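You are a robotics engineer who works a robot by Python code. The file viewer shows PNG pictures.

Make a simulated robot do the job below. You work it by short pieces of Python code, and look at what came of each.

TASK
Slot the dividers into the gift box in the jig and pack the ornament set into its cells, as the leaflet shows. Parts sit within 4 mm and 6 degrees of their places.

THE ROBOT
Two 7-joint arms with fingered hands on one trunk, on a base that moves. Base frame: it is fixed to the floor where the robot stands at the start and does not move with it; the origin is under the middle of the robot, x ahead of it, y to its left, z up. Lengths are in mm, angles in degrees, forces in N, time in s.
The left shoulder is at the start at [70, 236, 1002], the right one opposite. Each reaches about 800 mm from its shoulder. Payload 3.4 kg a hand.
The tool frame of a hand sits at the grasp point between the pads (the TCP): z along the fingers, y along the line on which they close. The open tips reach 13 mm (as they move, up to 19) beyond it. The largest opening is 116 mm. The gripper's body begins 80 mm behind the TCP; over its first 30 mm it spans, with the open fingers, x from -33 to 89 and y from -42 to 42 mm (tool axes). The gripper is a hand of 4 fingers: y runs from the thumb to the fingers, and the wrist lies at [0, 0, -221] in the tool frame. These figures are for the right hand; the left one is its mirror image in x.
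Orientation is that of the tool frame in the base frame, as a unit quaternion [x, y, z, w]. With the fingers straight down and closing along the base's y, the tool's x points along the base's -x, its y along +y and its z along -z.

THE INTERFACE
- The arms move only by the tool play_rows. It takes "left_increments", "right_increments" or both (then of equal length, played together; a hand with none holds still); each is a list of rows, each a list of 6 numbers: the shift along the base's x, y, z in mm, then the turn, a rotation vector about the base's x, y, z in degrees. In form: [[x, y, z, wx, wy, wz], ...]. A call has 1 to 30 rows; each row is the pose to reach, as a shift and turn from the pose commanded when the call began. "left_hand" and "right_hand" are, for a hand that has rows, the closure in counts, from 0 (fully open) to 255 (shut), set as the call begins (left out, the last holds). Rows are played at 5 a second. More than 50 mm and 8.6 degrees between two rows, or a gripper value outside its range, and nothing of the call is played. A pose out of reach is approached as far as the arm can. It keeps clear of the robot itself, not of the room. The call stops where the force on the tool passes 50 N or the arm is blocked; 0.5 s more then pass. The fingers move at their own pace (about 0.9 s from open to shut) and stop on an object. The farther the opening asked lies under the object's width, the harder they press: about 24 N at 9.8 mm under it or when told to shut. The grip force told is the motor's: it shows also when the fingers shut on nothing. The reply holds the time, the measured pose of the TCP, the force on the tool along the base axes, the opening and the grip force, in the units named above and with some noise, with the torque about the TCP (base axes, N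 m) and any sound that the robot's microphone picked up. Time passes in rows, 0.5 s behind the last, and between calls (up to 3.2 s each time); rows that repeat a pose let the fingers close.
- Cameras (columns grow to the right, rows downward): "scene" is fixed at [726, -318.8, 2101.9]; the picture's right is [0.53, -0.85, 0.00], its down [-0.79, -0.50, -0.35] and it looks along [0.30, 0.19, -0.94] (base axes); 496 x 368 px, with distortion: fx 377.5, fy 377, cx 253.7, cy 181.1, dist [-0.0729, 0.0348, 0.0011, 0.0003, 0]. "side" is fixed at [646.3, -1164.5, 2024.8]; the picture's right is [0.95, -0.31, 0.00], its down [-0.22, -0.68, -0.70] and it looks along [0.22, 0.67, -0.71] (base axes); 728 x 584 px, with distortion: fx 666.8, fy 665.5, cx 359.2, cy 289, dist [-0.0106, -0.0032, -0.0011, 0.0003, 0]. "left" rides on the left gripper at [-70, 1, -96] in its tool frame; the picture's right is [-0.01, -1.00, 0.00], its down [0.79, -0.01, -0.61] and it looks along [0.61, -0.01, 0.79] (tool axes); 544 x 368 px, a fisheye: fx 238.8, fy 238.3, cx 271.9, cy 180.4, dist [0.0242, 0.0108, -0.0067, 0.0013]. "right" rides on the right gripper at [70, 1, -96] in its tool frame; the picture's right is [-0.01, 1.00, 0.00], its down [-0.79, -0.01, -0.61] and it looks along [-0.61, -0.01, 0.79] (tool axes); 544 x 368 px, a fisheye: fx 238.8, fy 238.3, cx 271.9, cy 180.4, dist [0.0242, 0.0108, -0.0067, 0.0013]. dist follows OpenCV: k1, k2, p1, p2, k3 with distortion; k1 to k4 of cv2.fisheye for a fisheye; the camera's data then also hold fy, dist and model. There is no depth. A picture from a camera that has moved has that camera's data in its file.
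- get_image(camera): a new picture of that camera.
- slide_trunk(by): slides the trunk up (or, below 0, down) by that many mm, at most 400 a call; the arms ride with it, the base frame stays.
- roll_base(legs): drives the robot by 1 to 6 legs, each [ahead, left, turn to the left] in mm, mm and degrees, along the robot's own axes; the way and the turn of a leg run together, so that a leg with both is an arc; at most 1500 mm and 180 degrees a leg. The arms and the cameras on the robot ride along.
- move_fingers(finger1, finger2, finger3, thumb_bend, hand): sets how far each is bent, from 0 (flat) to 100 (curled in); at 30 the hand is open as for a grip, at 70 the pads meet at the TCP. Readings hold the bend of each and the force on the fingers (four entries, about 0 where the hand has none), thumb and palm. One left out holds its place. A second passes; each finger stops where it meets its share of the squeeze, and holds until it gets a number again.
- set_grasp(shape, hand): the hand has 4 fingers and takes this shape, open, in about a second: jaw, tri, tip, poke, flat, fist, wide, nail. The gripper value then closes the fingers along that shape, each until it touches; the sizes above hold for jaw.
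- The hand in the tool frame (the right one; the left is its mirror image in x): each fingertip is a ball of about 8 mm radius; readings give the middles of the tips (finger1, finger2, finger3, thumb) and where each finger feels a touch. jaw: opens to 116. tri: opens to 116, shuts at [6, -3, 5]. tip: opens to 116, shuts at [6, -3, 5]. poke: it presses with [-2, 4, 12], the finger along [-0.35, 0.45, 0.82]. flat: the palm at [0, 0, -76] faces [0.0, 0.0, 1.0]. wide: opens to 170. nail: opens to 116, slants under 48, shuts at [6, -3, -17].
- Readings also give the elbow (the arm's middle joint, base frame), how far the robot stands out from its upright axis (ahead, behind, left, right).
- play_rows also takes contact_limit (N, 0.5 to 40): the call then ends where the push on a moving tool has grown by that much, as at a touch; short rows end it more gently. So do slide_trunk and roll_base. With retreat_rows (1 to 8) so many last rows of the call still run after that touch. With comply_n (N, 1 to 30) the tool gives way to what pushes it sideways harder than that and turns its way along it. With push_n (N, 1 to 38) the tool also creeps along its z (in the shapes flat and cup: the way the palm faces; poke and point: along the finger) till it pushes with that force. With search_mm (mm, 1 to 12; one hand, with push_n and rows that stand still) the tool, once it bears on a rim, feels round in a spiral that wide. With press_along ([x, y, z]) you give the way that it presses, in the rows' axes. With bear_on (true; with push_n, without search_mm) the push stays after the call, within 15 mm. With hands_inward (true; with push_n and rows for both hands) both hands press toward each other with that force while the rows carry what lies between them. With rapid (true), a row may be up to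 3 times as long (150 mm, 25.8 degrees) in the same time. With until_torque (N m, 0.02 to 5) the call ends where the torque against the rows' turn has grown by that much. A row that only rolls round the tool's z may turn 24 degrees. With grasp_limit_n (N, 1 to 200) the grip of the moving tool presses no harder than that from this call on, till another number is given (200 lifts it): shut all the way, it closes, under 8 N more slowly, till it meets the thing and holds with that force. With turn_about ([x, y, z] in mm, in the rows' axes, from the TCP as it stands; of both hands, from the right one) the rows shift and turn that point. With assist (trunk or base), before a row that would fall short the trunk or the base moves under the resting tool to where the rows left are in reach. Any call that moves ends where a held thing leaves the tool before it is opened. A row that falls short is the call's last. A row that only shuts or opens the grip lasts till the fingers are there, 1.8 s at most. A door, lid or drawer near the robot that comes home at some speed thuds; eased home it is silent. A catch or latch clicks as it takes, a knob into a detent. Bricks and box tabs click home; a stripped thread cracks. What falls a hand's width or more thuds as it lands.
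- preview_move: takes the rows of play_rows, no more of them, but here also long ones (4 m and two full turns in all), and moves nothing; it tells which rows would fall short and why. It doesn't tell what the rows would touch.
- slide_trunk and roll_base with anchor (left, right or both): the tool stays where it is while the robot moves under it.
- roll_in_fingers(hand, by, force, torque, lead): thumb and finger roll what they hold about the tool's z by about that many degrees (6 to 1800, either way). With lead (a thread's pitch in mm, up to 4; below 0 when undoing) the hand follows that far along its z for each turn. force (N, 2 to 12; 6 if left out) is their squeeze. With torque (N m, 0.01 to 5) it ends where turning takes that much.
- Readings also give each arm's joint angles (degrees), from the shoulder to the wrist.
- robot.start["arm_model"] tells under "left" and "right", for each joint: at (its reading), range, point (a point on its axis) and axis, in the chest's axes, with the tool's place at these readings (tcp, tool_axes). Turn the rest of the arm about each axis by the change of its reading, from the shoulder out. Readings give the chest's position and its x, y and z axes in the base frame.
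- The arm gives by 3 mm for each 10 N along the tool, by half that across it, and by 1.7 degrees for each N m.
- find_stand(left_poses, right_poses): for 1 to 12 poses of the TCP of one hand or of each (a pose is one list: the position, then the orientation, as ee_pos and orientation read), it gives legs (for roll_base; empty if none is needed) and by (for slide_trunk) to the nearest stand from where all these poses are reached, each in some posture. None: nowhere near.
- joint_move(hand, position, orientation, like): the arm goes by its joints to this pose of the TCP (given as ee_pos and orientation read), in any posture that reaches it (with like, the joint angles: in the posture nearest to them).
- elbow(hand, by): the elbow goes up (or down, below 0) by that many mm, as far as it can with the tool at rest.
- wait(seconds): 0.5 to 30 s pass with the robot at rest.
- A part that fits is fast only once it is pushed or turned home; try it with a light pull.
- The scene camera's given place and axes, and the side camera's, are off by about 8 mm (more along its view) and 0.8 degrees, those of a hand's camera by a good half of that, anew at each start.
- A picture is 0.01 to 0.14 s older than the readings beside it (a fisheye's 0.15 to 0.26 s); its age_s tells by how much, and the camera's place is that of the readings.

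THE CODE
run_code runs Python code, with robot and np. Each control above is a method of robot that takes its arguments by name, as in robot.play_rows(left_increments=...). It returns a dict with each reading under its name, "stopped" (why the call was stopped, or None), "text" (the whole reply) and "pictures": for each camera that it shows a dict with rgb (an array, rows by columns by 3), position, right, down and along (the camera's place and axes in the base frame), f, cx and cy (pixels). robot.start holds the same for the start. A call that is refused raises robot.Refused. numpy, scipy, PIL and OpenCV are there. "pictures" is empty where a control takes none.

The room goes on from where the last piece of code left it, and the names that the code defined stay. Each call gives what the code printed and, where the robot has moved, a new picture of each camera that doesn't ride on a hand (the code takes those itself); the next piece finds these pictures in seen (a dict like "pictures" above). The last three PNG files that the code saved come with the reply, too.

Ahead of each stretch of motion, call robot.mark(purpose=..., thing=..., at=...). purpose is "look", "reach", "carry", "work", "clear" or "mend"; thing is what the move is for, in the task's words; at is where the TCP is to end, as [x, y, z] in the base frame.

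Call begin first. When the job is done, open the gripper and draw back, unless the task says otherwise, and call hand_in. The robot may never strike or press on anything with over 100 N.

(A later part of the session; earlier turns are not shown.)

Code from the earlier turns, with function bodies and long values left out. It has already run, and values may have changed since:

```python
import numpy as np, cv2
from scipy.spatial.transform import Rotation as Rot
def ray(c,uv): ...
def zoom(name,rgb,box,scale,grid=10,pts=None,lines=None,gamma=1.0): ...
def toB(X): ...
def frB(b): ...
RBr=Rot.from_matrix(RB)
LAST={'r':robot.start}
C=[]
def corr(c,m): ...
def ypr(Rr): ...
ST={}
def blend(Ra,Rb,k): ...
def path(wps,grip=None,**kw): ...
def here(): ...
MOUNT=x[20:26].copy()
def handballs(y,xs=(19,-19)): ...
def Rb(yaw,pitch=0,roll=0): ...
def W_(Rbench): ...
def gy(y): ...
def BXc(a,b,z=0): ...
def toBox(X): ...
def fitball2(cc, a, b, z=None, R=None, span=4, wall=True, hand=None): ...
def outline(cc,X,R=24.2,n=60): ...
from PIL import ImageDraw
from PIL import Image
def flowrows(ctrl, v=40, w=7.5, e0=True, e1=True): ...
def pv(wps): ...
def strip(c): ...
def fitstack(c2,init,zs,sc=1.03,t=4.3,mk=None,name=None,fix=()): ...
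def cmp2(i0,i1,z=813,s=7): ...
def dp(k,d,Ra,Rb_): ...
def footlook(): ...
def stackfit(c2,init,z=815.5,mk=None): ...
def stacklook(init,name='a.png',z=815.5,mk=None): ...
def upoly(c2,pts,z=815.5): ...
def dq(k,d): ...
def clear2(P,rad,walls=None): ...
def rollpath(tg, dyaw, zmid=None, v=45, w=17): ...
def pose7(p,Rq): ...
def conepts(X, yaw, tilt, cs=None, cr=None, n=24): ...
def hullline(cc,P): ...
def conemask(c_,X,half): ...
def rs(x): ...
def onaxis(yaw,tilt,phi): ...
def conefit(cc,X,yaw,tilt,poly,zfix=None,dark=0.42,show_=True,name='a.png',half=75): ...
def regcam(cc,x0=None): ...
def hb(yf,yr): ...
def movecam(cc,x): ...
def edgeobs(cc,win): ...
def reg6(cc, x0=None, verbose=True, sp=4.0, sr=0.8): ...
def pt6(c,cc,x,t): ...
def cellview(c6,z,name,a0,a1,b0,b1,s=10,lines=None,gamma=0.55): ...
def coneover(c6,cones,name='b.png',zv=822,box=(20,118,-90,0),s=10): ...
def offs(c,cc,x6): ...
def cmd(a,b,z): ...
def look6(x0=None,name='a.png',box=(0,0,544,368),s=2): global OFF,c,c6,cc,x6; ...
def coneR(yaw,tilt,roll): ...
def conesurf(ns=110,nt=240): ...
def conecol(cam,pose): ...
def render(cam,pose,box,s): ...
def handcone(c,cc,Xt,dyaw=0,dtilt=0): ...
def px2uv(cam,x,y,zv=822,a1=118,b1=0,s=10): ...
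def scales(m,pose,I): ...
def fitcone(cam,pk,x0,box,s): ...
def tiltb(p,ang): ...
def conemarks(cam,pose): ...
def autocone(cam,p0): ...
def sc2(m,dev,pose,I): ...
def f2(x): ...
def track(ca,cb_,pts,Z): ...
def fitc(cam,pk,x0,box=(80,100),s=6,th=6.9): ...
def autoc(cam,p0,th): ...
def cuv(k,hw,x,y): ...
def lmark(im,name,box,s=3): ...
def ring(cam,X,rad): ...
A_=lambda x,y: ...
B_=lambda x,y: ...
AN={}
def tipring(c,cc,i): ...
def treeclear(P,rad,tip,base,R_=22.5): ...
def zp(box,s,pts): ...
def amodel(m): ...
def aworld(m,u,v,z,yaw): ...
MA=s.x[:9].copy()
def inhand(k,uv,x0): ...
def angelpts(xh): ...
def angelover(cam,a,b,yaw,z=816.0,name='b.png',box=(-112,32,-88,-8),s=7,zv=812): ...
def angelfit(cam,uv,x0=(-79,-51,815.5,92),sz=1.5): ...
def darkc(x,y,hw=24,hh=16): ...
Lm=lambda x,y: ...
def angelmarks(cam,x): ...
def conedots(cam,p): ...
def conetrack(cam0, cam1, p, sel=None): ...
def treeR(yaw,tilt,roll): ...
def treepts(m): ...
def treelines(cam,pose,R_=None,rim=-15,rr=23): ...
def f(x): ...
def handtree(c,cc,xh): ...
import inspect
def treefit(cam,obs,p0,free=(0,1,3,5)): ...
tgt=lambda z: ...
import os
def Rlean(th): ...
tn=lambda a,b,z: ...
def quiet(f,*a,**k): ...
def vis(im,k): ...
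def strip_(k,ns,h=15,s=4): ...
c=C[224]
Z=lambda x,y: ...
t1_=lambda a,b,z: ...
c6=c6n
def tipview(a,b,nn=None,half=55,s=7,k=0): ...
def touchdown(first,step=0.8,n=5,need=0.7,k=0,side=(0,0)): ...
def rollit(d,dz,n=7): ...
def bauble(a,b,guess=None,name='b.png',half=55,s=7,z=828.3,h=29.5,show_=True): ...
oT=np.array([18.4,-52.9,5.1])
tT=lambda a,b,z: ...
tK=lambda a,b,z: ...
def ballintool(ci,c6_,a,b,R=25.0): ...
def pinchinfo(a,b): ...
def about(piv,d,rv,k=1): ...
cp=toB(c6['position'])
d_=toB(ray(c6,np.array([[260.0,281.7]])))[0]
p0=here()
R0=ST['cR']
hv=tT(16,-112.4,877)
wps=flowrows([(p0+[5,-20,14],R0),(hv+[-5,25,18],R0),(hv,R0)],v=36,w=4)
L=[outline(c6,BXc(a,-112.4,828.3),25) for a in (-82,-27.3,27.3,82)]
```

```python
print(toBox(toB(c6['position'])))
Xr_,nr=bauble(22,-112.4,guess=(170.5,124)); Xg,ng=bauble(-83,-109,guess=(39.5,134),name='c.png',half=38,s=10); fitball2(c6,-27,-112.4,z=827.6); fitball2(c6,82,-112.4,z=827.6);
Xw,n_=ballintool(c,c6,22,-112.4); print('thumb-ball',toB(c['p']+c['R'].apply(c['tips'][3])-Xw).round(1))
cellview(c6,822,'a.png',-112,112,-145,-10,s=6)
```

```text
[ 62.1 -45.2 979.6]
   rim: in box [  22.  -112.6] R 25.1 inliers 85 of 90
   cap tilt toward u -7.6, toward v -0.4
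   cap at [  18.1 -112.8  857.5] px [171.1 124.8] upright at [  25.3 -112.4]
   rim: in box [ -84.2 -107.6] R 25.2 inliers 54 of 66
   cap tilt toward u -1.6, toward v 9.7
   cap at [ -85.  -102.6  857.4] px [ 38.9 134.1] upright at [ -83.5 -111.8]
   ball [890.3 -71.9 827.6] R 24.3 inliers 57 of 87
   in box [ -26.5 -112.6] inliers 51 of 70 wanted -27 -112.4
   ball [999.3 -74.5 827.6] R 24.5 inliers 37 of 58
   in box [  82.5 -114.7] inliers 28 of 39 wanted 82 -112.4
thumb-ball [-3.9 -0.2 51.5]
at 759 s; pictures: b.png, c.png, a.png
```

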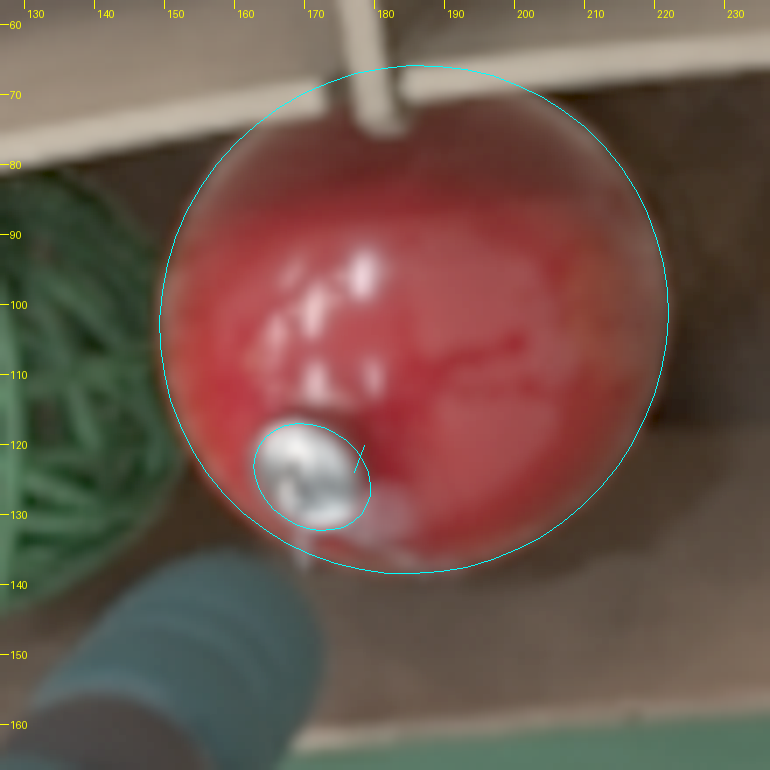

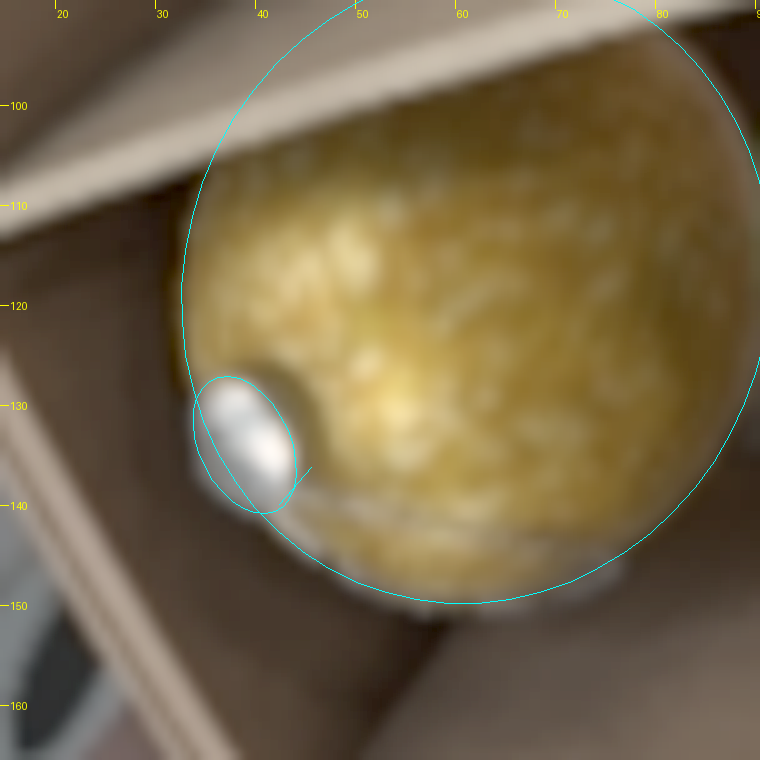

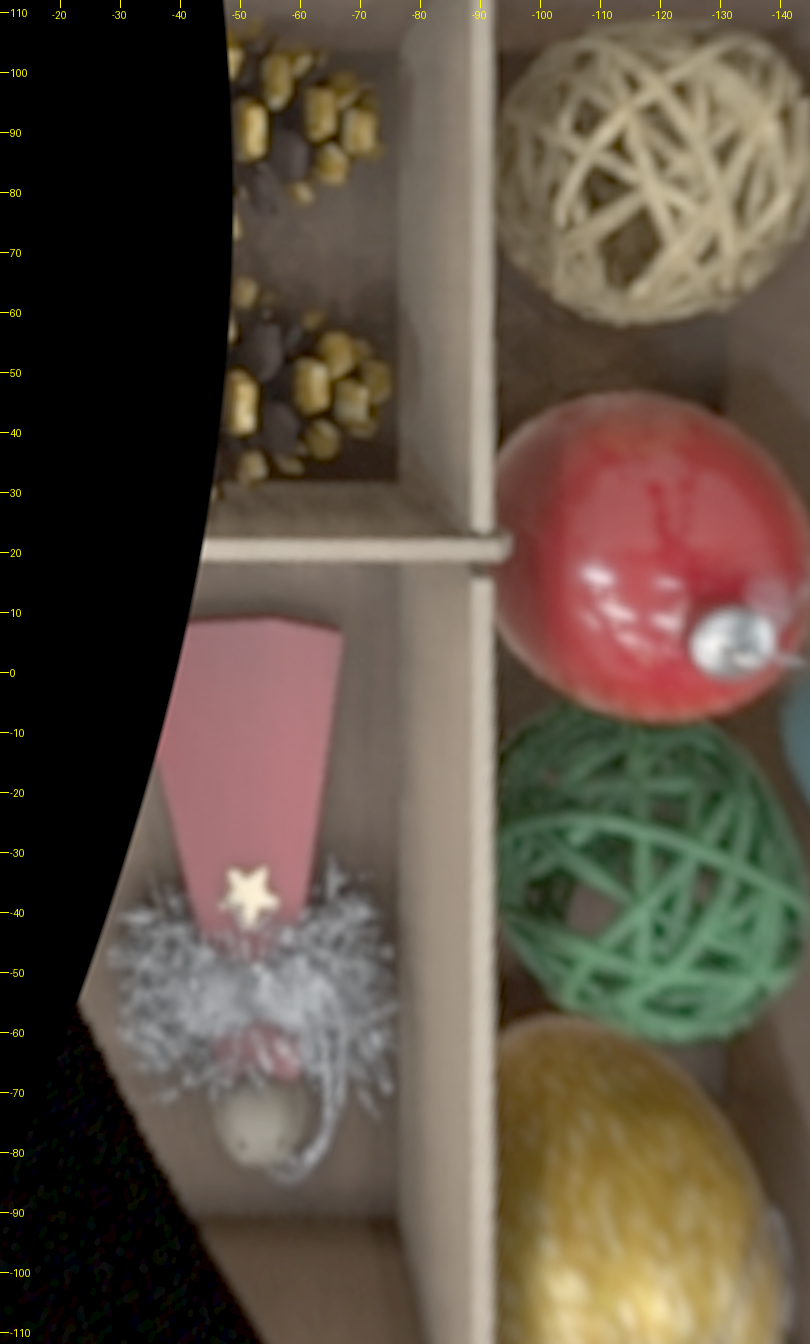

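```python
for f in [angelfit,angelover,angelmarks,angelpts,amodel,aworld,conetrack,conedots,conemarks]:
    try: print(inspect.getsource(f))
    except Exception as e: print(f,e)
print(MA,AN)
M=Image.new('RGB',(1440,1000)); CAM6={}
for j,i in enumerate((203,205,206,210,214,222,223,251)):
    c6_,x_=reg6(corr(C[i],MOUNT),np.zeros(6),verbose=False); CAM6[i]=c6_; print(i,toBox(toB(c6_['position'])).round())
    cellview(c6_,815,'_t.png',-105,20,-92,-2,s=4,gamma=0.6,lines=[[(-105,-47.85),(20,-47.85)]]); im=Image.open('_t.png'); ImageDraw.Draw(im).text((40,30),str(i),fill=(0,255,255)); M.paste(im,(360*(j%4),500*(j//4)))
os.remove('_t.png'); M.save('a.png')
```

```text
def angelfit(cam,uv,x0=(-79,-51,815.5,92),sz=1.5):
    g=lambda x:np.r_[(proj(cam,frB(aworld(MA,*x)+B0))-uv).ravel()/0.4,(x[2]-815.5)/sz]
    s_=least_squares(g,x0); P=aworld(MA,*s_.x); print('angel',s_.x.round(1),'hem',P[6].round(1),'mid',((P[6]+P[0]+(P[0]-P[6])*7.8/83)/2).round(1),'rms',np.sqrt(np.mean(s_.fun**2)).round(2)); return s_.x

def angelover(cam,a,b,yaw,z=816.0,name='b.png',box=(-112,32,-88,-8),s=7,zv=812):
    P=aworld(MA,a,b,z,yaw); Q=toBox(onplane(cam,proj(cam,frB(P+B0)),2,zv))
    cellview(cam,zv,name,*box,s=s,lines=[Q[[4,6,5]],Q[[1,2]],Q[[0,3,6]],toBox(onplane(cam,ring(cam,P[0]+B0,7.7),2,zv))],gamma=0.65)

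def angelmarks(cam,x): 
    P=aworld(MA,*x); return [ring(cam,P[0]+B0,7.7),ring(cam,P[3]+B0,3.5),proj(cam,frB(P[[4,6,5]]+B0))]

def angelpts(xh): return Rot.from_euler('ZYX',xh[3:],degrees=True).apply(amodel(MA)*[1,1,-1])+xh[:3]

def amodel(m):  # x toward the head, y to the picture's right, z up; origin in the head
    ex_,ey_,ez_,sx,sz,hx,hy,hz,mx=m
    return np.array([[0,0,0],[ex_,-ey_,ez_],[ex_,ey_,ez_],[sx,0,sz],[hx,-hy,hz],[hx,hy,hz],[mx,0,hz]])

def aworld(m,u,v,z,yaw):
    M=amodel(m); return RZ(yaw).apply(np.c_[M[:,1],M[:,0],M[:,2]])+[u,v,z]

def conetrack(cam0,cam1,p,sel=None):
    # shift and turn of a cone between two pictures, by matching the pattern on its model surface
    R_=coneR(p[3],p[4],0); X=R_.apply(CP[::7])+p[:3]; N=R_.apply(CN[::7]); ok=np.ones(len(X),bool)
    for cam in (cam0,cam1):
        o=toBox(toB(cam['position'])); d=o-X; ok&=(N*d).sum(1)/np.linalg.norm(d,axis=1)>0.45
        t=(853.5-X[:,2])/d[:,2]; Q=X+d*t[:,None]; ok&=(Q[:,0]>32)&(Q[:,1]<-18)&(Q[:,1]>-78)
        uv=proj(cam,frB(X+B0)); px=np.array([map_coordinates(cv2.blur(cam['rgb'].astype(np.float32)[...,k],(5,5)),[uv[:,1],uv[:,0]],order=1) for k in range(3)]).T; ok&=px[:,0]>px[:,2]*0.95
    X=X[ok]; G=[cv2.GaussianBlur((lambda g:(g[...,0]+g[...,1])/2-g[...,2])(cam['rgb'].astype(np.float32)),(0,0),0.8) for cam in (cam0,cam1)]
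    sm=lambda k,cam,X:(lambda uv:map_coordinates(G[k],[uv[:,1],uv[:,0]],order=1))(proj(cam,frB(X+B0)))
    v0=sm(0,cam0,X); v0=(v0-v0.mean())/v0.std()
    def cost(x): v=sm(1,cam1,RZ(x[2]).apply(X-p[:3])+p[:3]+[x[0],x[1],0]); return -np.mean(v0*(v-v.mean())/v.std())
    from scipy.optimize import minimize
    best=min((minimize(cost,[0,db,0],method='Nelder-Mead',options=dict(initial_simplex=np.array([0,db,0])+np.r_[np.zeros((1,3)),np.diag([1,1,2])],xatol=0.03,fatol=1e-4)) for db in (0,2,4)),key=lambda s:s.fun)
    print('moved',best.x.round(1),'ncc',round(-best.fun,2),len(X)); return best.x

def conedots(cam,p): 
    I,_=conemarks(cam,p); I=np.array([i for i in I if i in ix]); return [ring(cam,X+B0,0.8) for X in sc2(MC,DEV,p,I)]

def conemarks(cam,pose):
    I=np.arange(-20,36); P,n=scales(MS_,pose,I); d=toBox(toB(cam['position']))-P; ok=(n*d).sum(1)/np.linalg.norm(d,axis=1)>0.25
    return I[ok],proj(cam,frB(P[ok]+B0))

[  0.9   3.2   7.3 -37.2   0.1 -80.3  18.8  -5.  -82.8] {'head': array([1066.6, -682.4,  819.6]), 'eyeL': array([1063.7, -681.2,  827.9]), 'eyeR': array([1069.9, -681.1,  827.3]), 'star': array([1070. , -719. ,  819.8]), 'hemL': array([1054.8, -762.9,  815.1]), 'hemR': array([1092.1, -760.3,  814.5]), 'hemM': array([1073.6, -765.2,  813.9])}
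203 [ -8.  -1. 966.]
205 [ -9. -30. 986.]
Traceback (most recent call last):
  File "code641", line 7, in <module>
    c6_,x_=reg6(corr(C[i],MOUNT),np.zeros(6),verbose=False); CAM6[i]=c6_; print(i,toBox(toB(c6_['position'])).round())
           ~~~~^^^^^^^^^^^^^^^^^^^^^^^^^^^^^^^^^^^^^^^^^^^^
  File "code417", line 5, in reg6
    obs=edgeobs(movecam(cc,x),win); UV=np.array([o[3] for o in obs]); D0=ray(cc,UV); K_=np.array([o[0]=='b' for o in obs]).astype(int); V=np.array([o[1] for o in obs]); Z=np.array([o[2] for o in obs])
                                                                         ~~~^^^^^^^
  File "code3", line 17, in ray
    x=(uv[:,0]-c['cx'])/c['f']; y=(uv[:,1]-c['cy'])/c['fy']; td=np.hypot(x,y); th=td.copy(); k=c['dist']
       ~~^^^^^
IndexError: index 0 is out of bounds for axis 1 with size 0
at 759 s; pictures: _t.png
```

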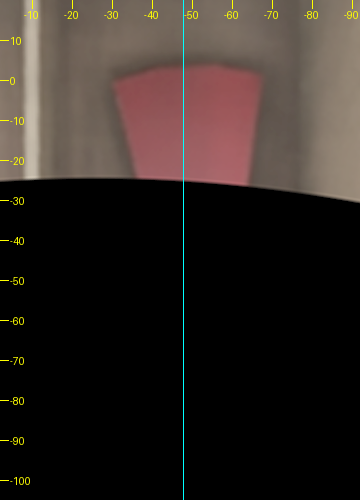

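```python
M=Image.new('RGB',(1440,1000)); CAM6={}
for j,i in enumerate((201,202,204,210,214,222,223,251)):
    try:
        c6_,x_=reg6(corr(C[i],MOUNT),np.zeros(6),verbose=False); CAM6[i]=c6_; print(i,toBox(toB(c6_['position'])).round())
        cellview(c6_,815,'_t.png',-105,20,-92,-2,s=4,gamma=0.6,lines=[[(-105,-47.85),(20,-47.85)]]); im=Image.open('_t.png'); ImageDraw.Draw(im).text((40,30),str(i),fill=(0,255,255)); M.paste(im,(360*(j%4),500*(j//4)))
    except Exception as e_: print(i,'no')
os.remove('_t.png'); M.save('a.png')
```

```text
201 [-115.   10.  924.]
202 [-115.   14.  923.]
204 [ -7.   1. 934.]
210 [-116.   58. 1017.]
214 [-111.   36.  969.]
222 [-110.    7.  979.]
223 [-110.   10.  980.]
251 [ 62. -45. 980.]
at 759 s; pictures: a.png
```

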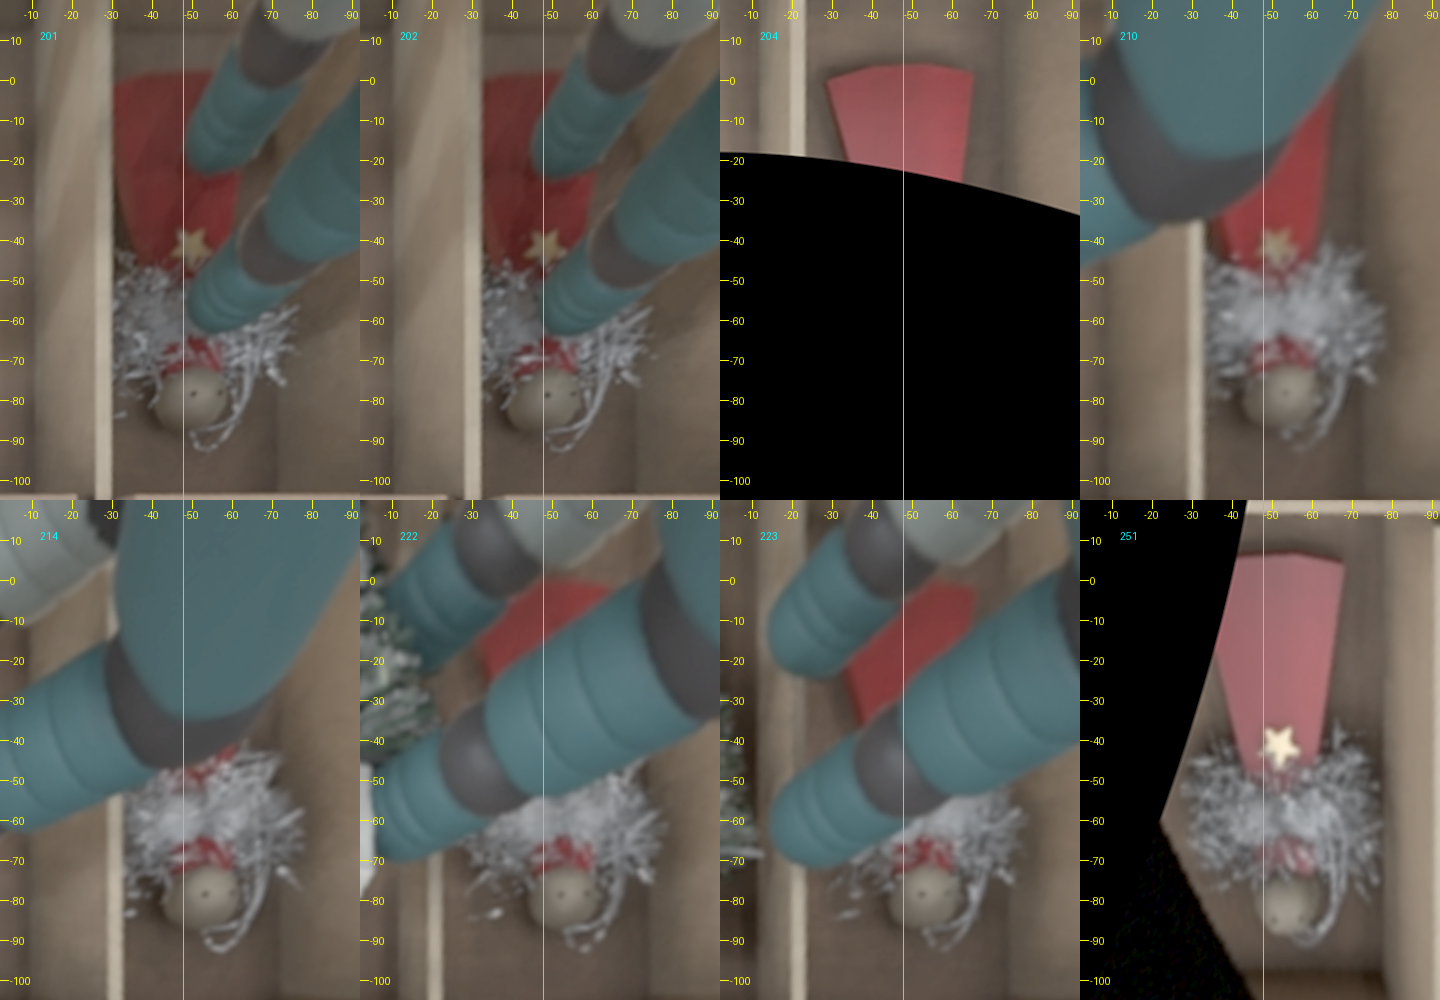

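```python
M=Image.new('RGB',(1440,1000))
for j,i in enumerate((197,198,199,200,201,202,203,205)):
    try:
        ci=C[i]; cc_=corr(ci,MOUNT); c6_,x_=reg6(cc_,np.zeros(6),verbose=True); CAM6[i]=c6_; print(i,toBox(toB(c6_['position'])).round(),ypr(ci['R']),[pt6(ci,cc_,x_,t).round().tolist() for t in ci['tips']])
        cellview(c6_,815,'_t.png',-105,20,-92,-2,s=4,gamma=0.6,lines=[[(-105,-47.85),(20,-47.85)]]); im=Image.open('_t.png'); ImageDraw.Draw(im).text((40,30),str(i),fill=(0,255,255)); M.paste(im,(360*(j%4),500*(j//4)))
    except Exception as e_: print(i,'no')
os.remove('_t.png'); M.save('a.png')
```

```text
reg6 [2.91, -1.16, -1.0, -0.29, 0.09, -0.02] {'a-108': (76, -0.3), 'a28': (13, 0.2), 'b-142': (18, 0.2), 'b-81': (19, -0.1), 'b-14': (39, 0.1), 'b81': (13, -0.2), 'b142': (3, 0.1)} rms 0.18
197 [-133.  -53. 1021.] [-0.67, -3.05, -0.03] [[-83.0, -41.0, 920.0], [-45.0, -30.0, 915.0], [-46.0, -87.0, 916.0], [-82.0, -78.0, 919.0]]
   reg6 [3.22, -1.66, -0.8, -0.21, 0.28, 0.02] {'a-108': (75, -0.3), 'a28': (25, 0.2), 'b-142': (7, 0.3), 'b-81': (33, -0.1), 'b-14': (41, -0.0), 'b81': (13, -0.2), 'b142': (2, 0.1)} rms 0.19
198 [-139.  -40.  975.] [0.28, -2.99, -2.36] [[-90.0, -31.0, 873.0], [-51.0, -19.0, 868.0], [-51.0, -76.0, 871.0], [-88.0, -68.0, 874.0]]
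   reg6 [3.21, -1.31, -0.58, -0.37, 0.48, 0.09] {'a-108': (75, -0.5), 'a28': (32, 0.4), 'b-142': (11, 0.3), 'b-81': (44, -0.2), 'b-14': (60, 0.1), 'b81': (13, -0.3), 'b142': (2, 0.0)} rms 0.16
199 [-126.  -45.  992.] [0.14, 0.01, -0.07] [[-72.0, -13.0, 890.0], [-34.0, -13.0, 890.0], [-33.0, -85.0, 892.0], [-71.0, -86.0, 892.0]]
   reg6 [2.7, -1.7, -0.33, -0.22, 0.05, 0.18] {'a-108': (58, -0.4), 'a28': (61, 0.3), 'b-81': (12, 0.2), 'b-14': (46, 0.1), 'b81': (15, -0.7), 'b142': (3, 0.1)} rms 0.23
200 [-115.   11.  936.] [0.13, 0.04, -0.05] [[-61.0, 63.0, 836.0], [-23.0, 64.0, 836.0], [-22.0, -50.0, 837.0], [-59.0, -50.0, 837.0]]
   reg6 [3.16, -1.69, -0.58, -0.08, 0.32, 0.19] {'a-108': (49, -0.1), 'a28': (50, 0.1), 'b-81': (12, -0.1), 'b-14': (45, 0.2), 'b81': (11, -0.1), 'b142': (1, -0.0)} rms 0.26
201 [-115.   10.  924.] [-0.19, 0.04, -0.11] [[-61.0, 62.0, 823.0], [-23.0, 63.0, 823.0], [-22.0, -51.0, 825.0], [-59.0, -51.0, 824.0]]
   reg6 [2.64, -1.72, -1.88, -0.18, 0.29, -0.04] {'a-108': (49, -0.1), 'a28': (47, 0.1), 'b-81': (13, -0.0), 'b-14': (44, 0.2), 'b81': (10, -0.2)} rms 0.28
202 [-115.   14.  923.] [-0.22, -0.02, -0.22] [[-60.0, 65.0, 822.0], [-22.0, 66.0, 821.0], [-22.0, -48.0, 824.0], [-60.0, -49.0, 824.0]]
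   reg6 [1.38, 0.26, 1.02, -0.19, -0.04, 0.1] {'a28': (51, 0.3), 'a108': (39, -0.3), 'b-81': (7, -0.2), 'b-14': (36, 0.2), 'b81': (7, -0.1), 'b142': (2, 0.1)} rms 0.19
203 [ -8.  -1. 966.] [0.17, -0.19, 0.19] [[47.0, 57.0, 865.0], [85.0, 57.0, 865.0], [85.0, -66.0, 866.0], [47.0, -65.0, 866.0]]
   reg6 [1.81, 0.86, -0.82, 0.07, -0.19, 0.08] {'a28': (51, 0.3), 'a108': (45, -0.4), 'b-142': (2, 0.1), 'b-81': (26, -0.5), 'b-14': (37, 0.1), 'b81': (17, 0.2)} rms 0.22
205 [ -9. -30. 986.] [-0.18, 0.13, 0.12] [[47.0, 28.0, 886.0], [85.0, 27.0, 887.0], [84.0, -95.0, 887.0], [47.0, -95.0, 886.0]]
at 759 s; pictures: a.png
```

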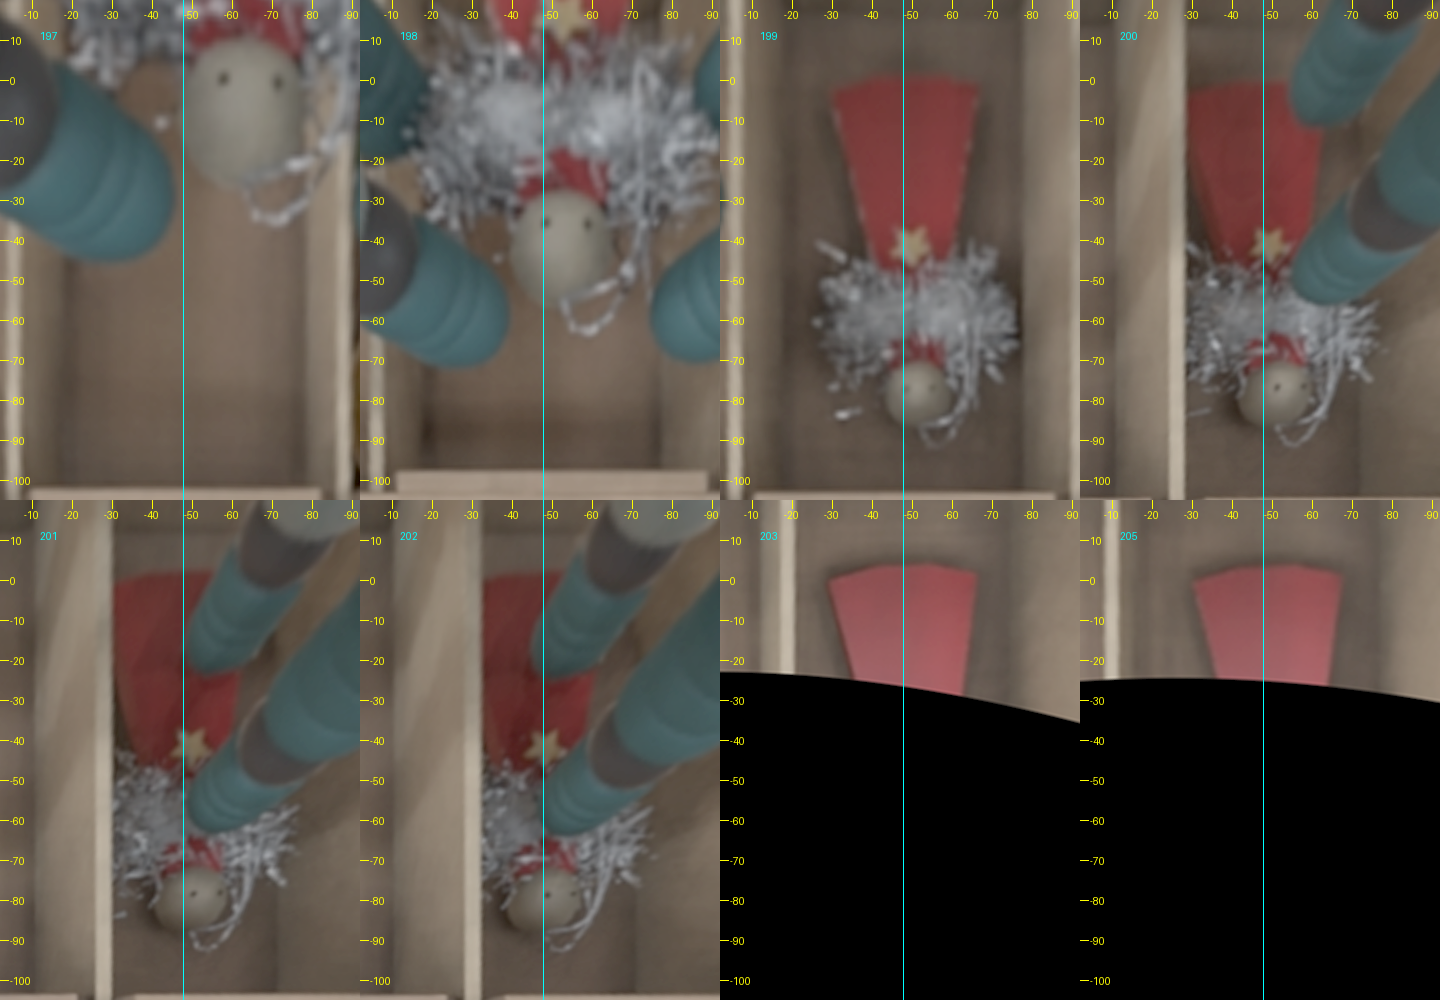

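```python
p0=here(); R0=ST['cR']; R1=W_(Rot.from_euler('x',-7,degrees=True)*Rlean(0)); tg=BXc(22,-92,905)
robot.mark(purpose='look',thing='pine cones and angel',at=[float(v) for v in frB(tg)])
wps=flowrows([((p0+tg)/2+[0,0,6],blend(R0,R1,0.5)),(tg,R1)],v=24,w=4); r=path(wps)
```

```text
t 760.8 stop None | est [938.7 -52.3 905.2] [-89.94, 0.07, -7.05] meas [938.8 -52.6 905.3] F [-0.2 -0.1  0.5] M [-0.02, 0.0, 0.0] gap 90.1 grip 0.3 ff [0.0, 0.0, 0.0, 0.0, 0.0, 0.0]
   tips [[18.1, 53.8, 5.4], [-19.6, 53.2, 5.7], [-18.7, -51.5, 4.8], [19.1, -52.9, 5.4]] q [58.5, 80.0, -58.6, 113.4, 83.7, -99.2, 77.9] chest 1140.5 base [387.2 -71.9] 46.0
at 761 s; pictures: scene, side
```

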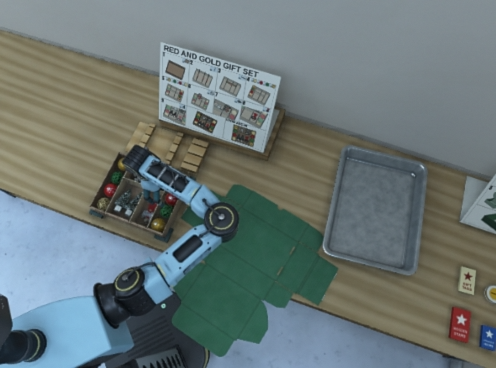

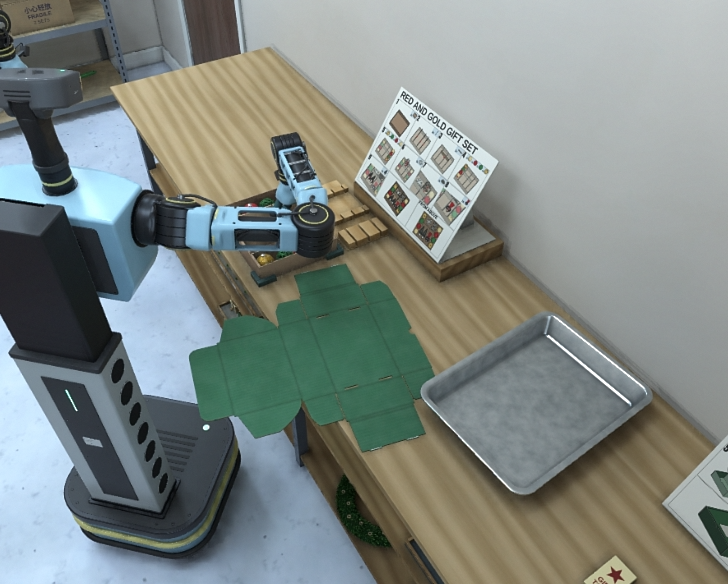

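```python
look6(); print(toBox(toB(c6['position'])))
cellview(c6,822,'b.png',22,114,-86,-8,s=11,gamma=0.55,lines=[[(88.8,-15),(88.8,-80)],[(49.3,-15),(49.3,-80)]])
cellview(c6,815,'c.png',-105,20,-86,-8,s=7,gamma=0.6,lines=[[(-105,-47.7),(20,-47.7)]])
p2=autoc(c6,[47.5,-41,821.8,178,-6.6,6.9],6.9); p1=autoc(c6,[90.4,-41.5,821.8,182,-6.6,-77],-77)
```

```text
shot 252
   reg6 [3.02, -2.19, -2.16, -0.16, -0.16, 0.37] {'a-108': (31, -0.2), 'a28': (19, 0.3), 'a108': (20, -0.1), 'b-142': (15, 0.2), 'b-81': (45, -0.2), 'b-14': (34, 0.0)} rms 0.12
tcp [ 25.9 -95.2 903.3] OFF [ 3.9 -2.9 -1.8]
tips [[79.6, -77.5, 895.8], [79.3, -115.0, 900.3], [-25.4, -114.8, 900.7], [-27.1, -77.3, 895.3]]
[ 29.   -9.8 988.3]
cone [ 49.3 -41.4 821.8 176.5  -6.6   7.2] 15 rms 0.81
cone [ 90.  -40.9 821.8 182.8  -6.6 -76.9] 19 rms 0.65
at 761 s; pictures: a.png, b.png, c.png
```

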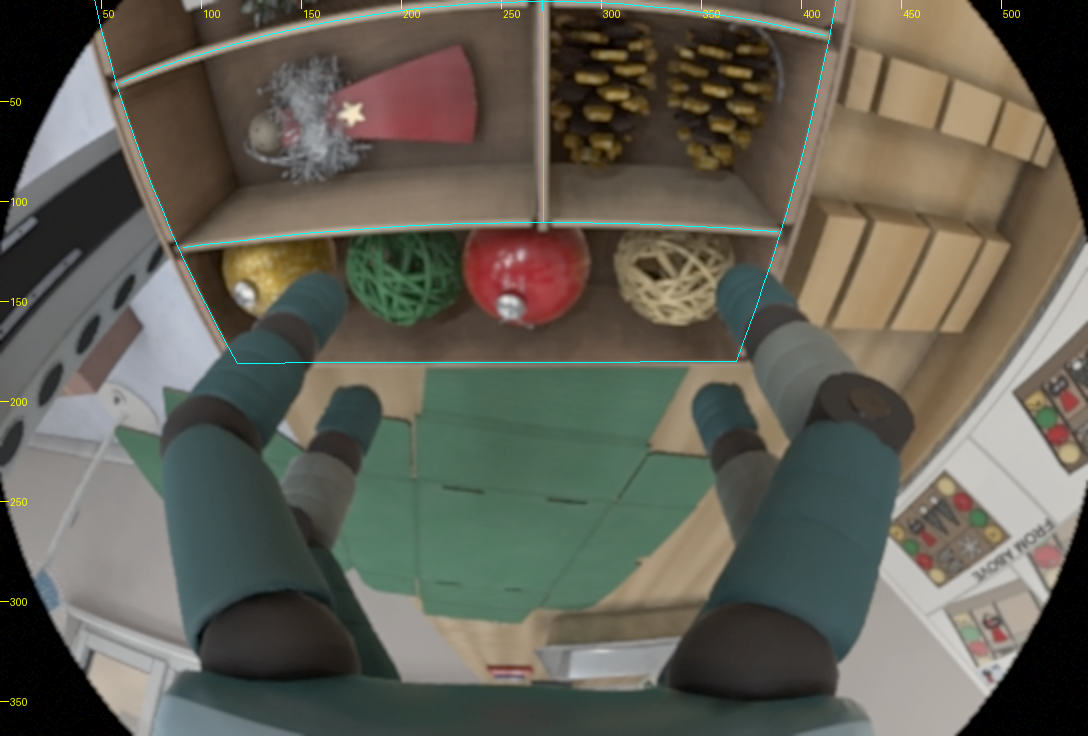

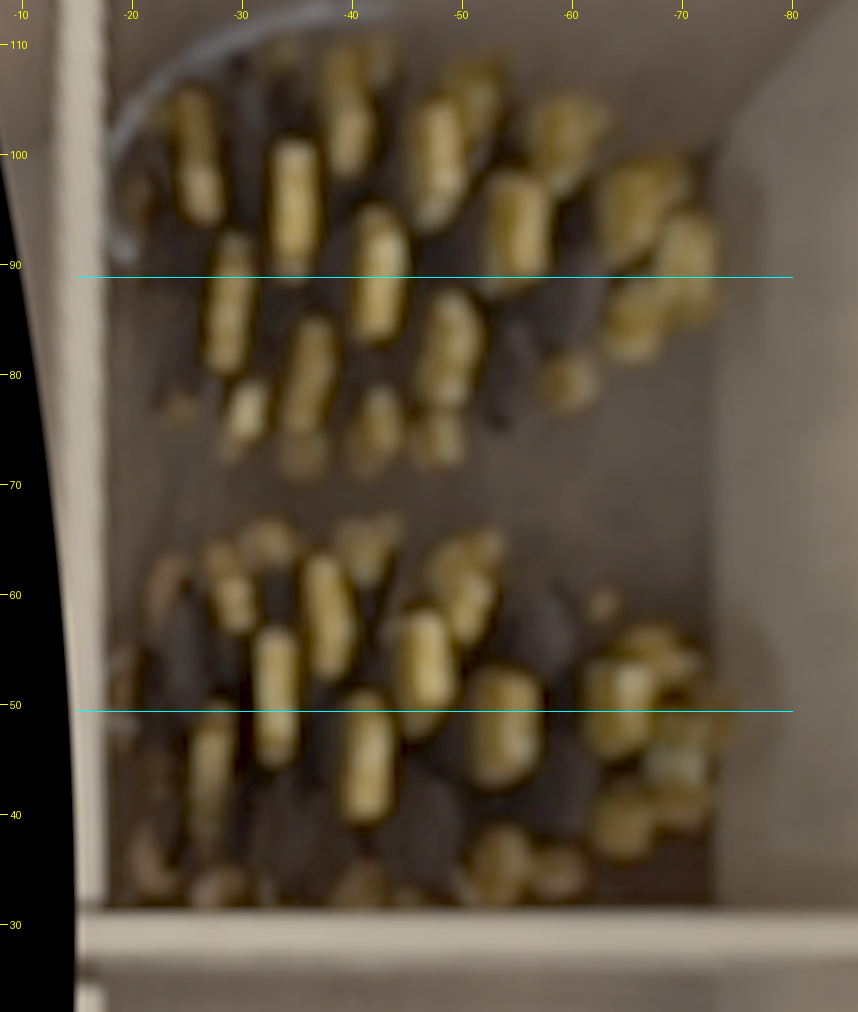

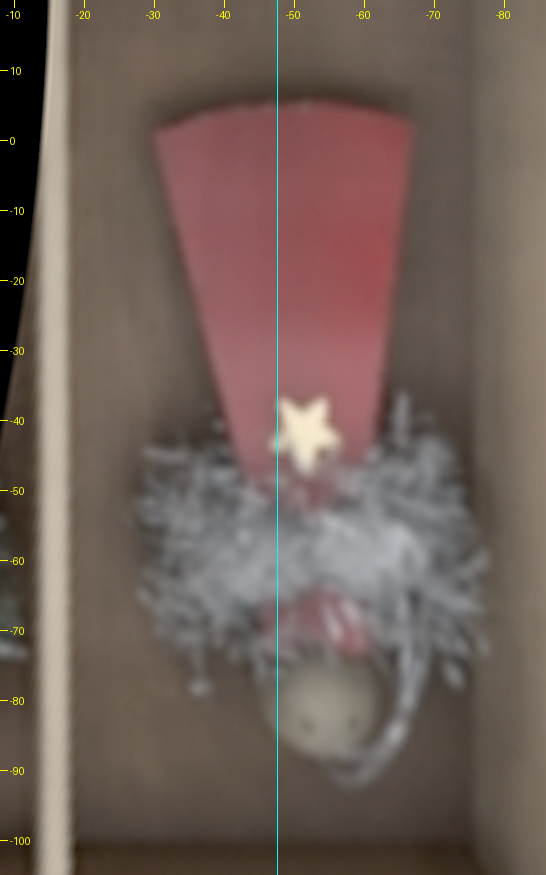

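```python
RA=Rb(0,0,0); yA=58; oA=np.array([18.5,yA,5.0]); OA=np.array([2.8,-1.8,-1.0])
tA=lambda a,b,z: BXc(*(np.array([a,b,z])-OA))-RA.apply(oA)
p0=here(); R0=ST['cR']; R1=W_(RA); hv=tA(-59.5,-52.7,874)
H=handballs(yA); P=RA.apply(H[:,:3])+toBox(tA(-59.5,-52.7,823))+OA; print(clear2(P,H[:,3]),clear2(P+[0,4,0],H[:,3]),clear2(P,H[:,3],[(-107,107,-137,-87,859),(-130,-75,-160,-145,822)]))
robot.mark(purpose='mend',thing='angel',at=[float(v) for v in frB(tA(-59.5,-49,824))])
wps=flowrows([((p0+hv)/2+[0,0,16],blend(R0,R1,0.5)),(hv+[0,0,18],blend(R0,R1,0.98)),(hv,R1)],v=22,w=7.8)
for p_,Rw in wps:
    P=(RBr.inv()*Rw).apply(H[:,:3])+toBox(p_)+OA; print(round(float((P[:,2]-H[:,3]).min()),1),end=' ')
pv(wps+[(tA(-59.5,-52.7,823),R1)])
r=path(wps,grip=gy(yA))
```

```text
[118.7, 37.1, 178.1, 15.2, 116.7, 22.2, 17.1, 39.2] [118.7, 37.1, 174.1, 11.2, 112.7, 18.4, 21.1, 39.2] [20.1, 9.4]
889.0 889.1 889.4 889.5 889.7 889.7 889.5 889.2 888.5 887.3 885.0 880.2 872.3 866.1 15 every row is in reach
t 764.1 stop None | est [873.7 -68.8 880.8] [-0.0, -0.07, 0.13] meas [874.1 -68.9 881.1] F [-0.1  0.   0.5] M [0.0, -0.03, -0.01] gap 100.5 grip 0.1 ff [0.0, 0.0, 0.0, 0.1, 0.0, 0.0]
   tips [[18.5, 58.5, 5.0], [-19.3, 57.6, 5.4], [-19.0, -58.4, 4.7], [18.9, -57.6, 4.6]] q [51.4, 94.9, -59.5, 131.5, 87.0, -81.7, -6.0] chest 1135.5 base [387.2 -71.9] 46.0
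at 764 s; pictures: scene, side
```

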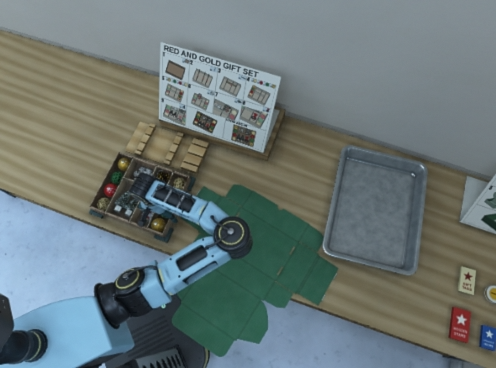

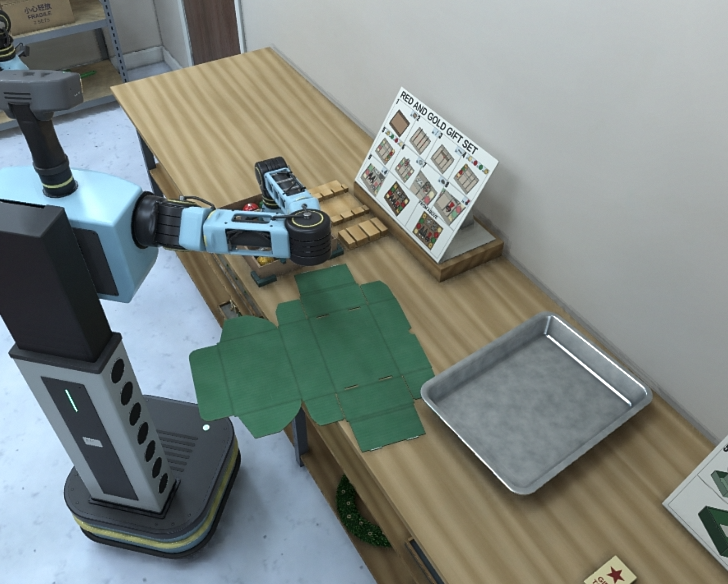

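```python
look6(np.array([2.8,-1.5,-0.8,-0.3,0.3,0.1])); print(toBox(toB(c6['position'])))
Xg,ng=bauble(-83,-108,half=55,s=7)
```

```text
shot 253
   reg6 [3.44, -2.44, -1.74, 0.12, -0.19, 0.35] {'a-108': (52, -0.1), 'a28': (27, 1.3), 'a108': (11, -0.5), 'b-142': (41, 0.2), 'b-81': (50, -0.5), 'b-14': (13, -0.1), 'b81': (23, 0.2)} rms 0.18
tcp [ -39.1 -111.1  879.3] OFF [ 4.3 -2.  -1.1]
tips [[-58.0, -52.6, 874.5], [-20.2, -53.3, 874.2], [-19.8, -169.3, 874.3], [-57.7, -168.7, 874.4]]
[-113.3 -107.9  974.2]
   rim: in box [ -83.3 -107.6] R 24.9 inliers 85 of 97
   cap tilt toward u -5.1, toward v 6.8
   cap at [ -85.9 -104.1  857.5] px [279.1  78.9] upright at [ -81.  -110.6]
at 764 s; pictures: a.png, b.png
```

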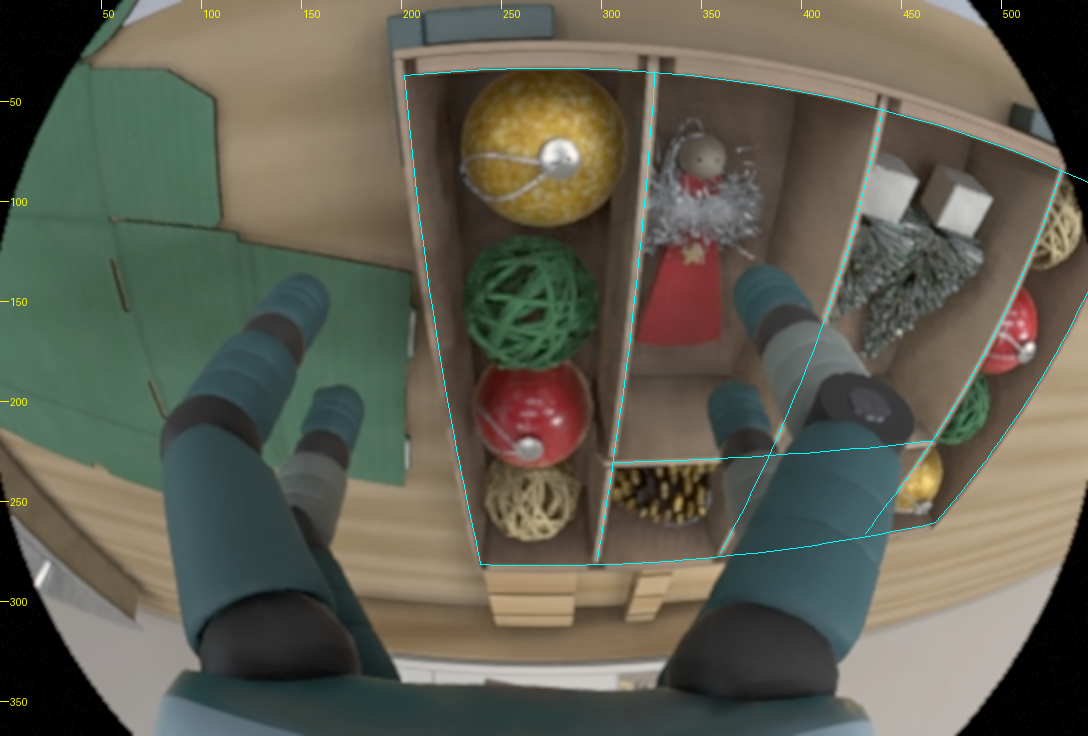

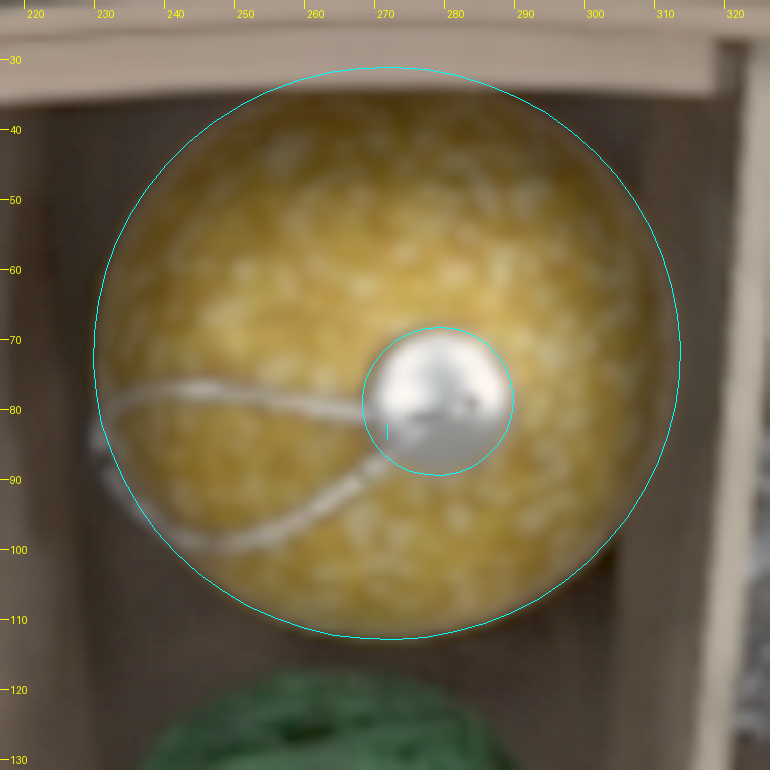

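```python
p0=here(); d=np.array([-1.3,0,-45.0])
r=path([(p0+d*f,ST['cR']) for f in ([0.4,0.4,0.15],[0.9,0.9,0.45],[1,1,0.75],[1,1,0.93],[1,1,1])],contact_limit=3)
```

```text
t 766.4 stop None | est [871.6 -68.9 835. ] [-0.05, -0.06, 0.15] meas [871.4 -69.  834.8] F [-0.5  0.3 -0.1] M [0.02, -0.03, 0.01] gap 100.5 grip 0.1 ff [0.0, 0.0, 0.1, 0.0, 0.1, 0.0]
   tips [[18.5, 58.5, 5.0], [-19.3, 57.6, 5.4], [-19.0, -58.4, 4.7], [18.9, -57.6, 4.6]] q [46.4, 92.6, -63.7, 130.0, 80.2, -75.4, -4.6] chest 1135.5 base [387.2 -71.9] 46.0
at 766 s; pictures: scene, side
```

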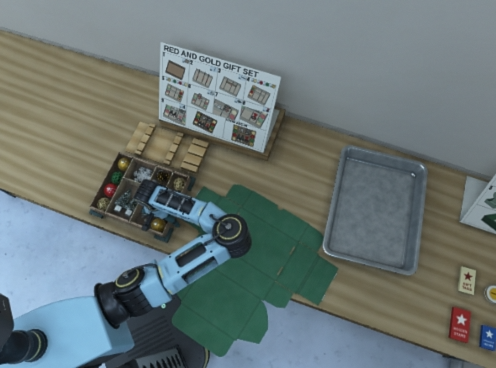

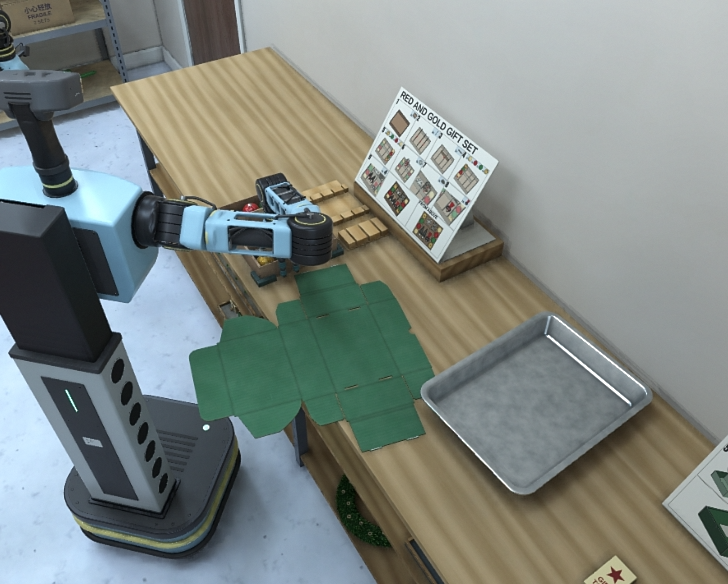

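```python
look6(); print(LAST['r'].get('right_touch'))
cellview(c6,815,'c.png',-105,20,-86,-8,s=7,gamma=0.6,lines=[[(-105,-47.7),(20,-47.7)]])
```

```text
shot 254
   reg6 [3.08, -1.87, -1.56, 0.08, -0.02, 0.35] {'a-108': (34, -0.0), 'a28': (34, 1.2), 'a108': (18, -2.8), 'b-142': (21, 0.2), 'b-81': (48, -0.7), 'b-14': (4, -0.2), 'b81': (16, 0.6)} rms 0.35
tcp [ -41.9 -110.7  833.4] OFF [ 3.  -1.5 -1.7]
tips [[-60.7, -52.2, 828.7], [-22.9, -52.9, 828.3], [-22.6, -168.9, 828.5], [-60.5, -168.3, 828.6]]
None
at 766 s; pictures: a.png, c.png
```

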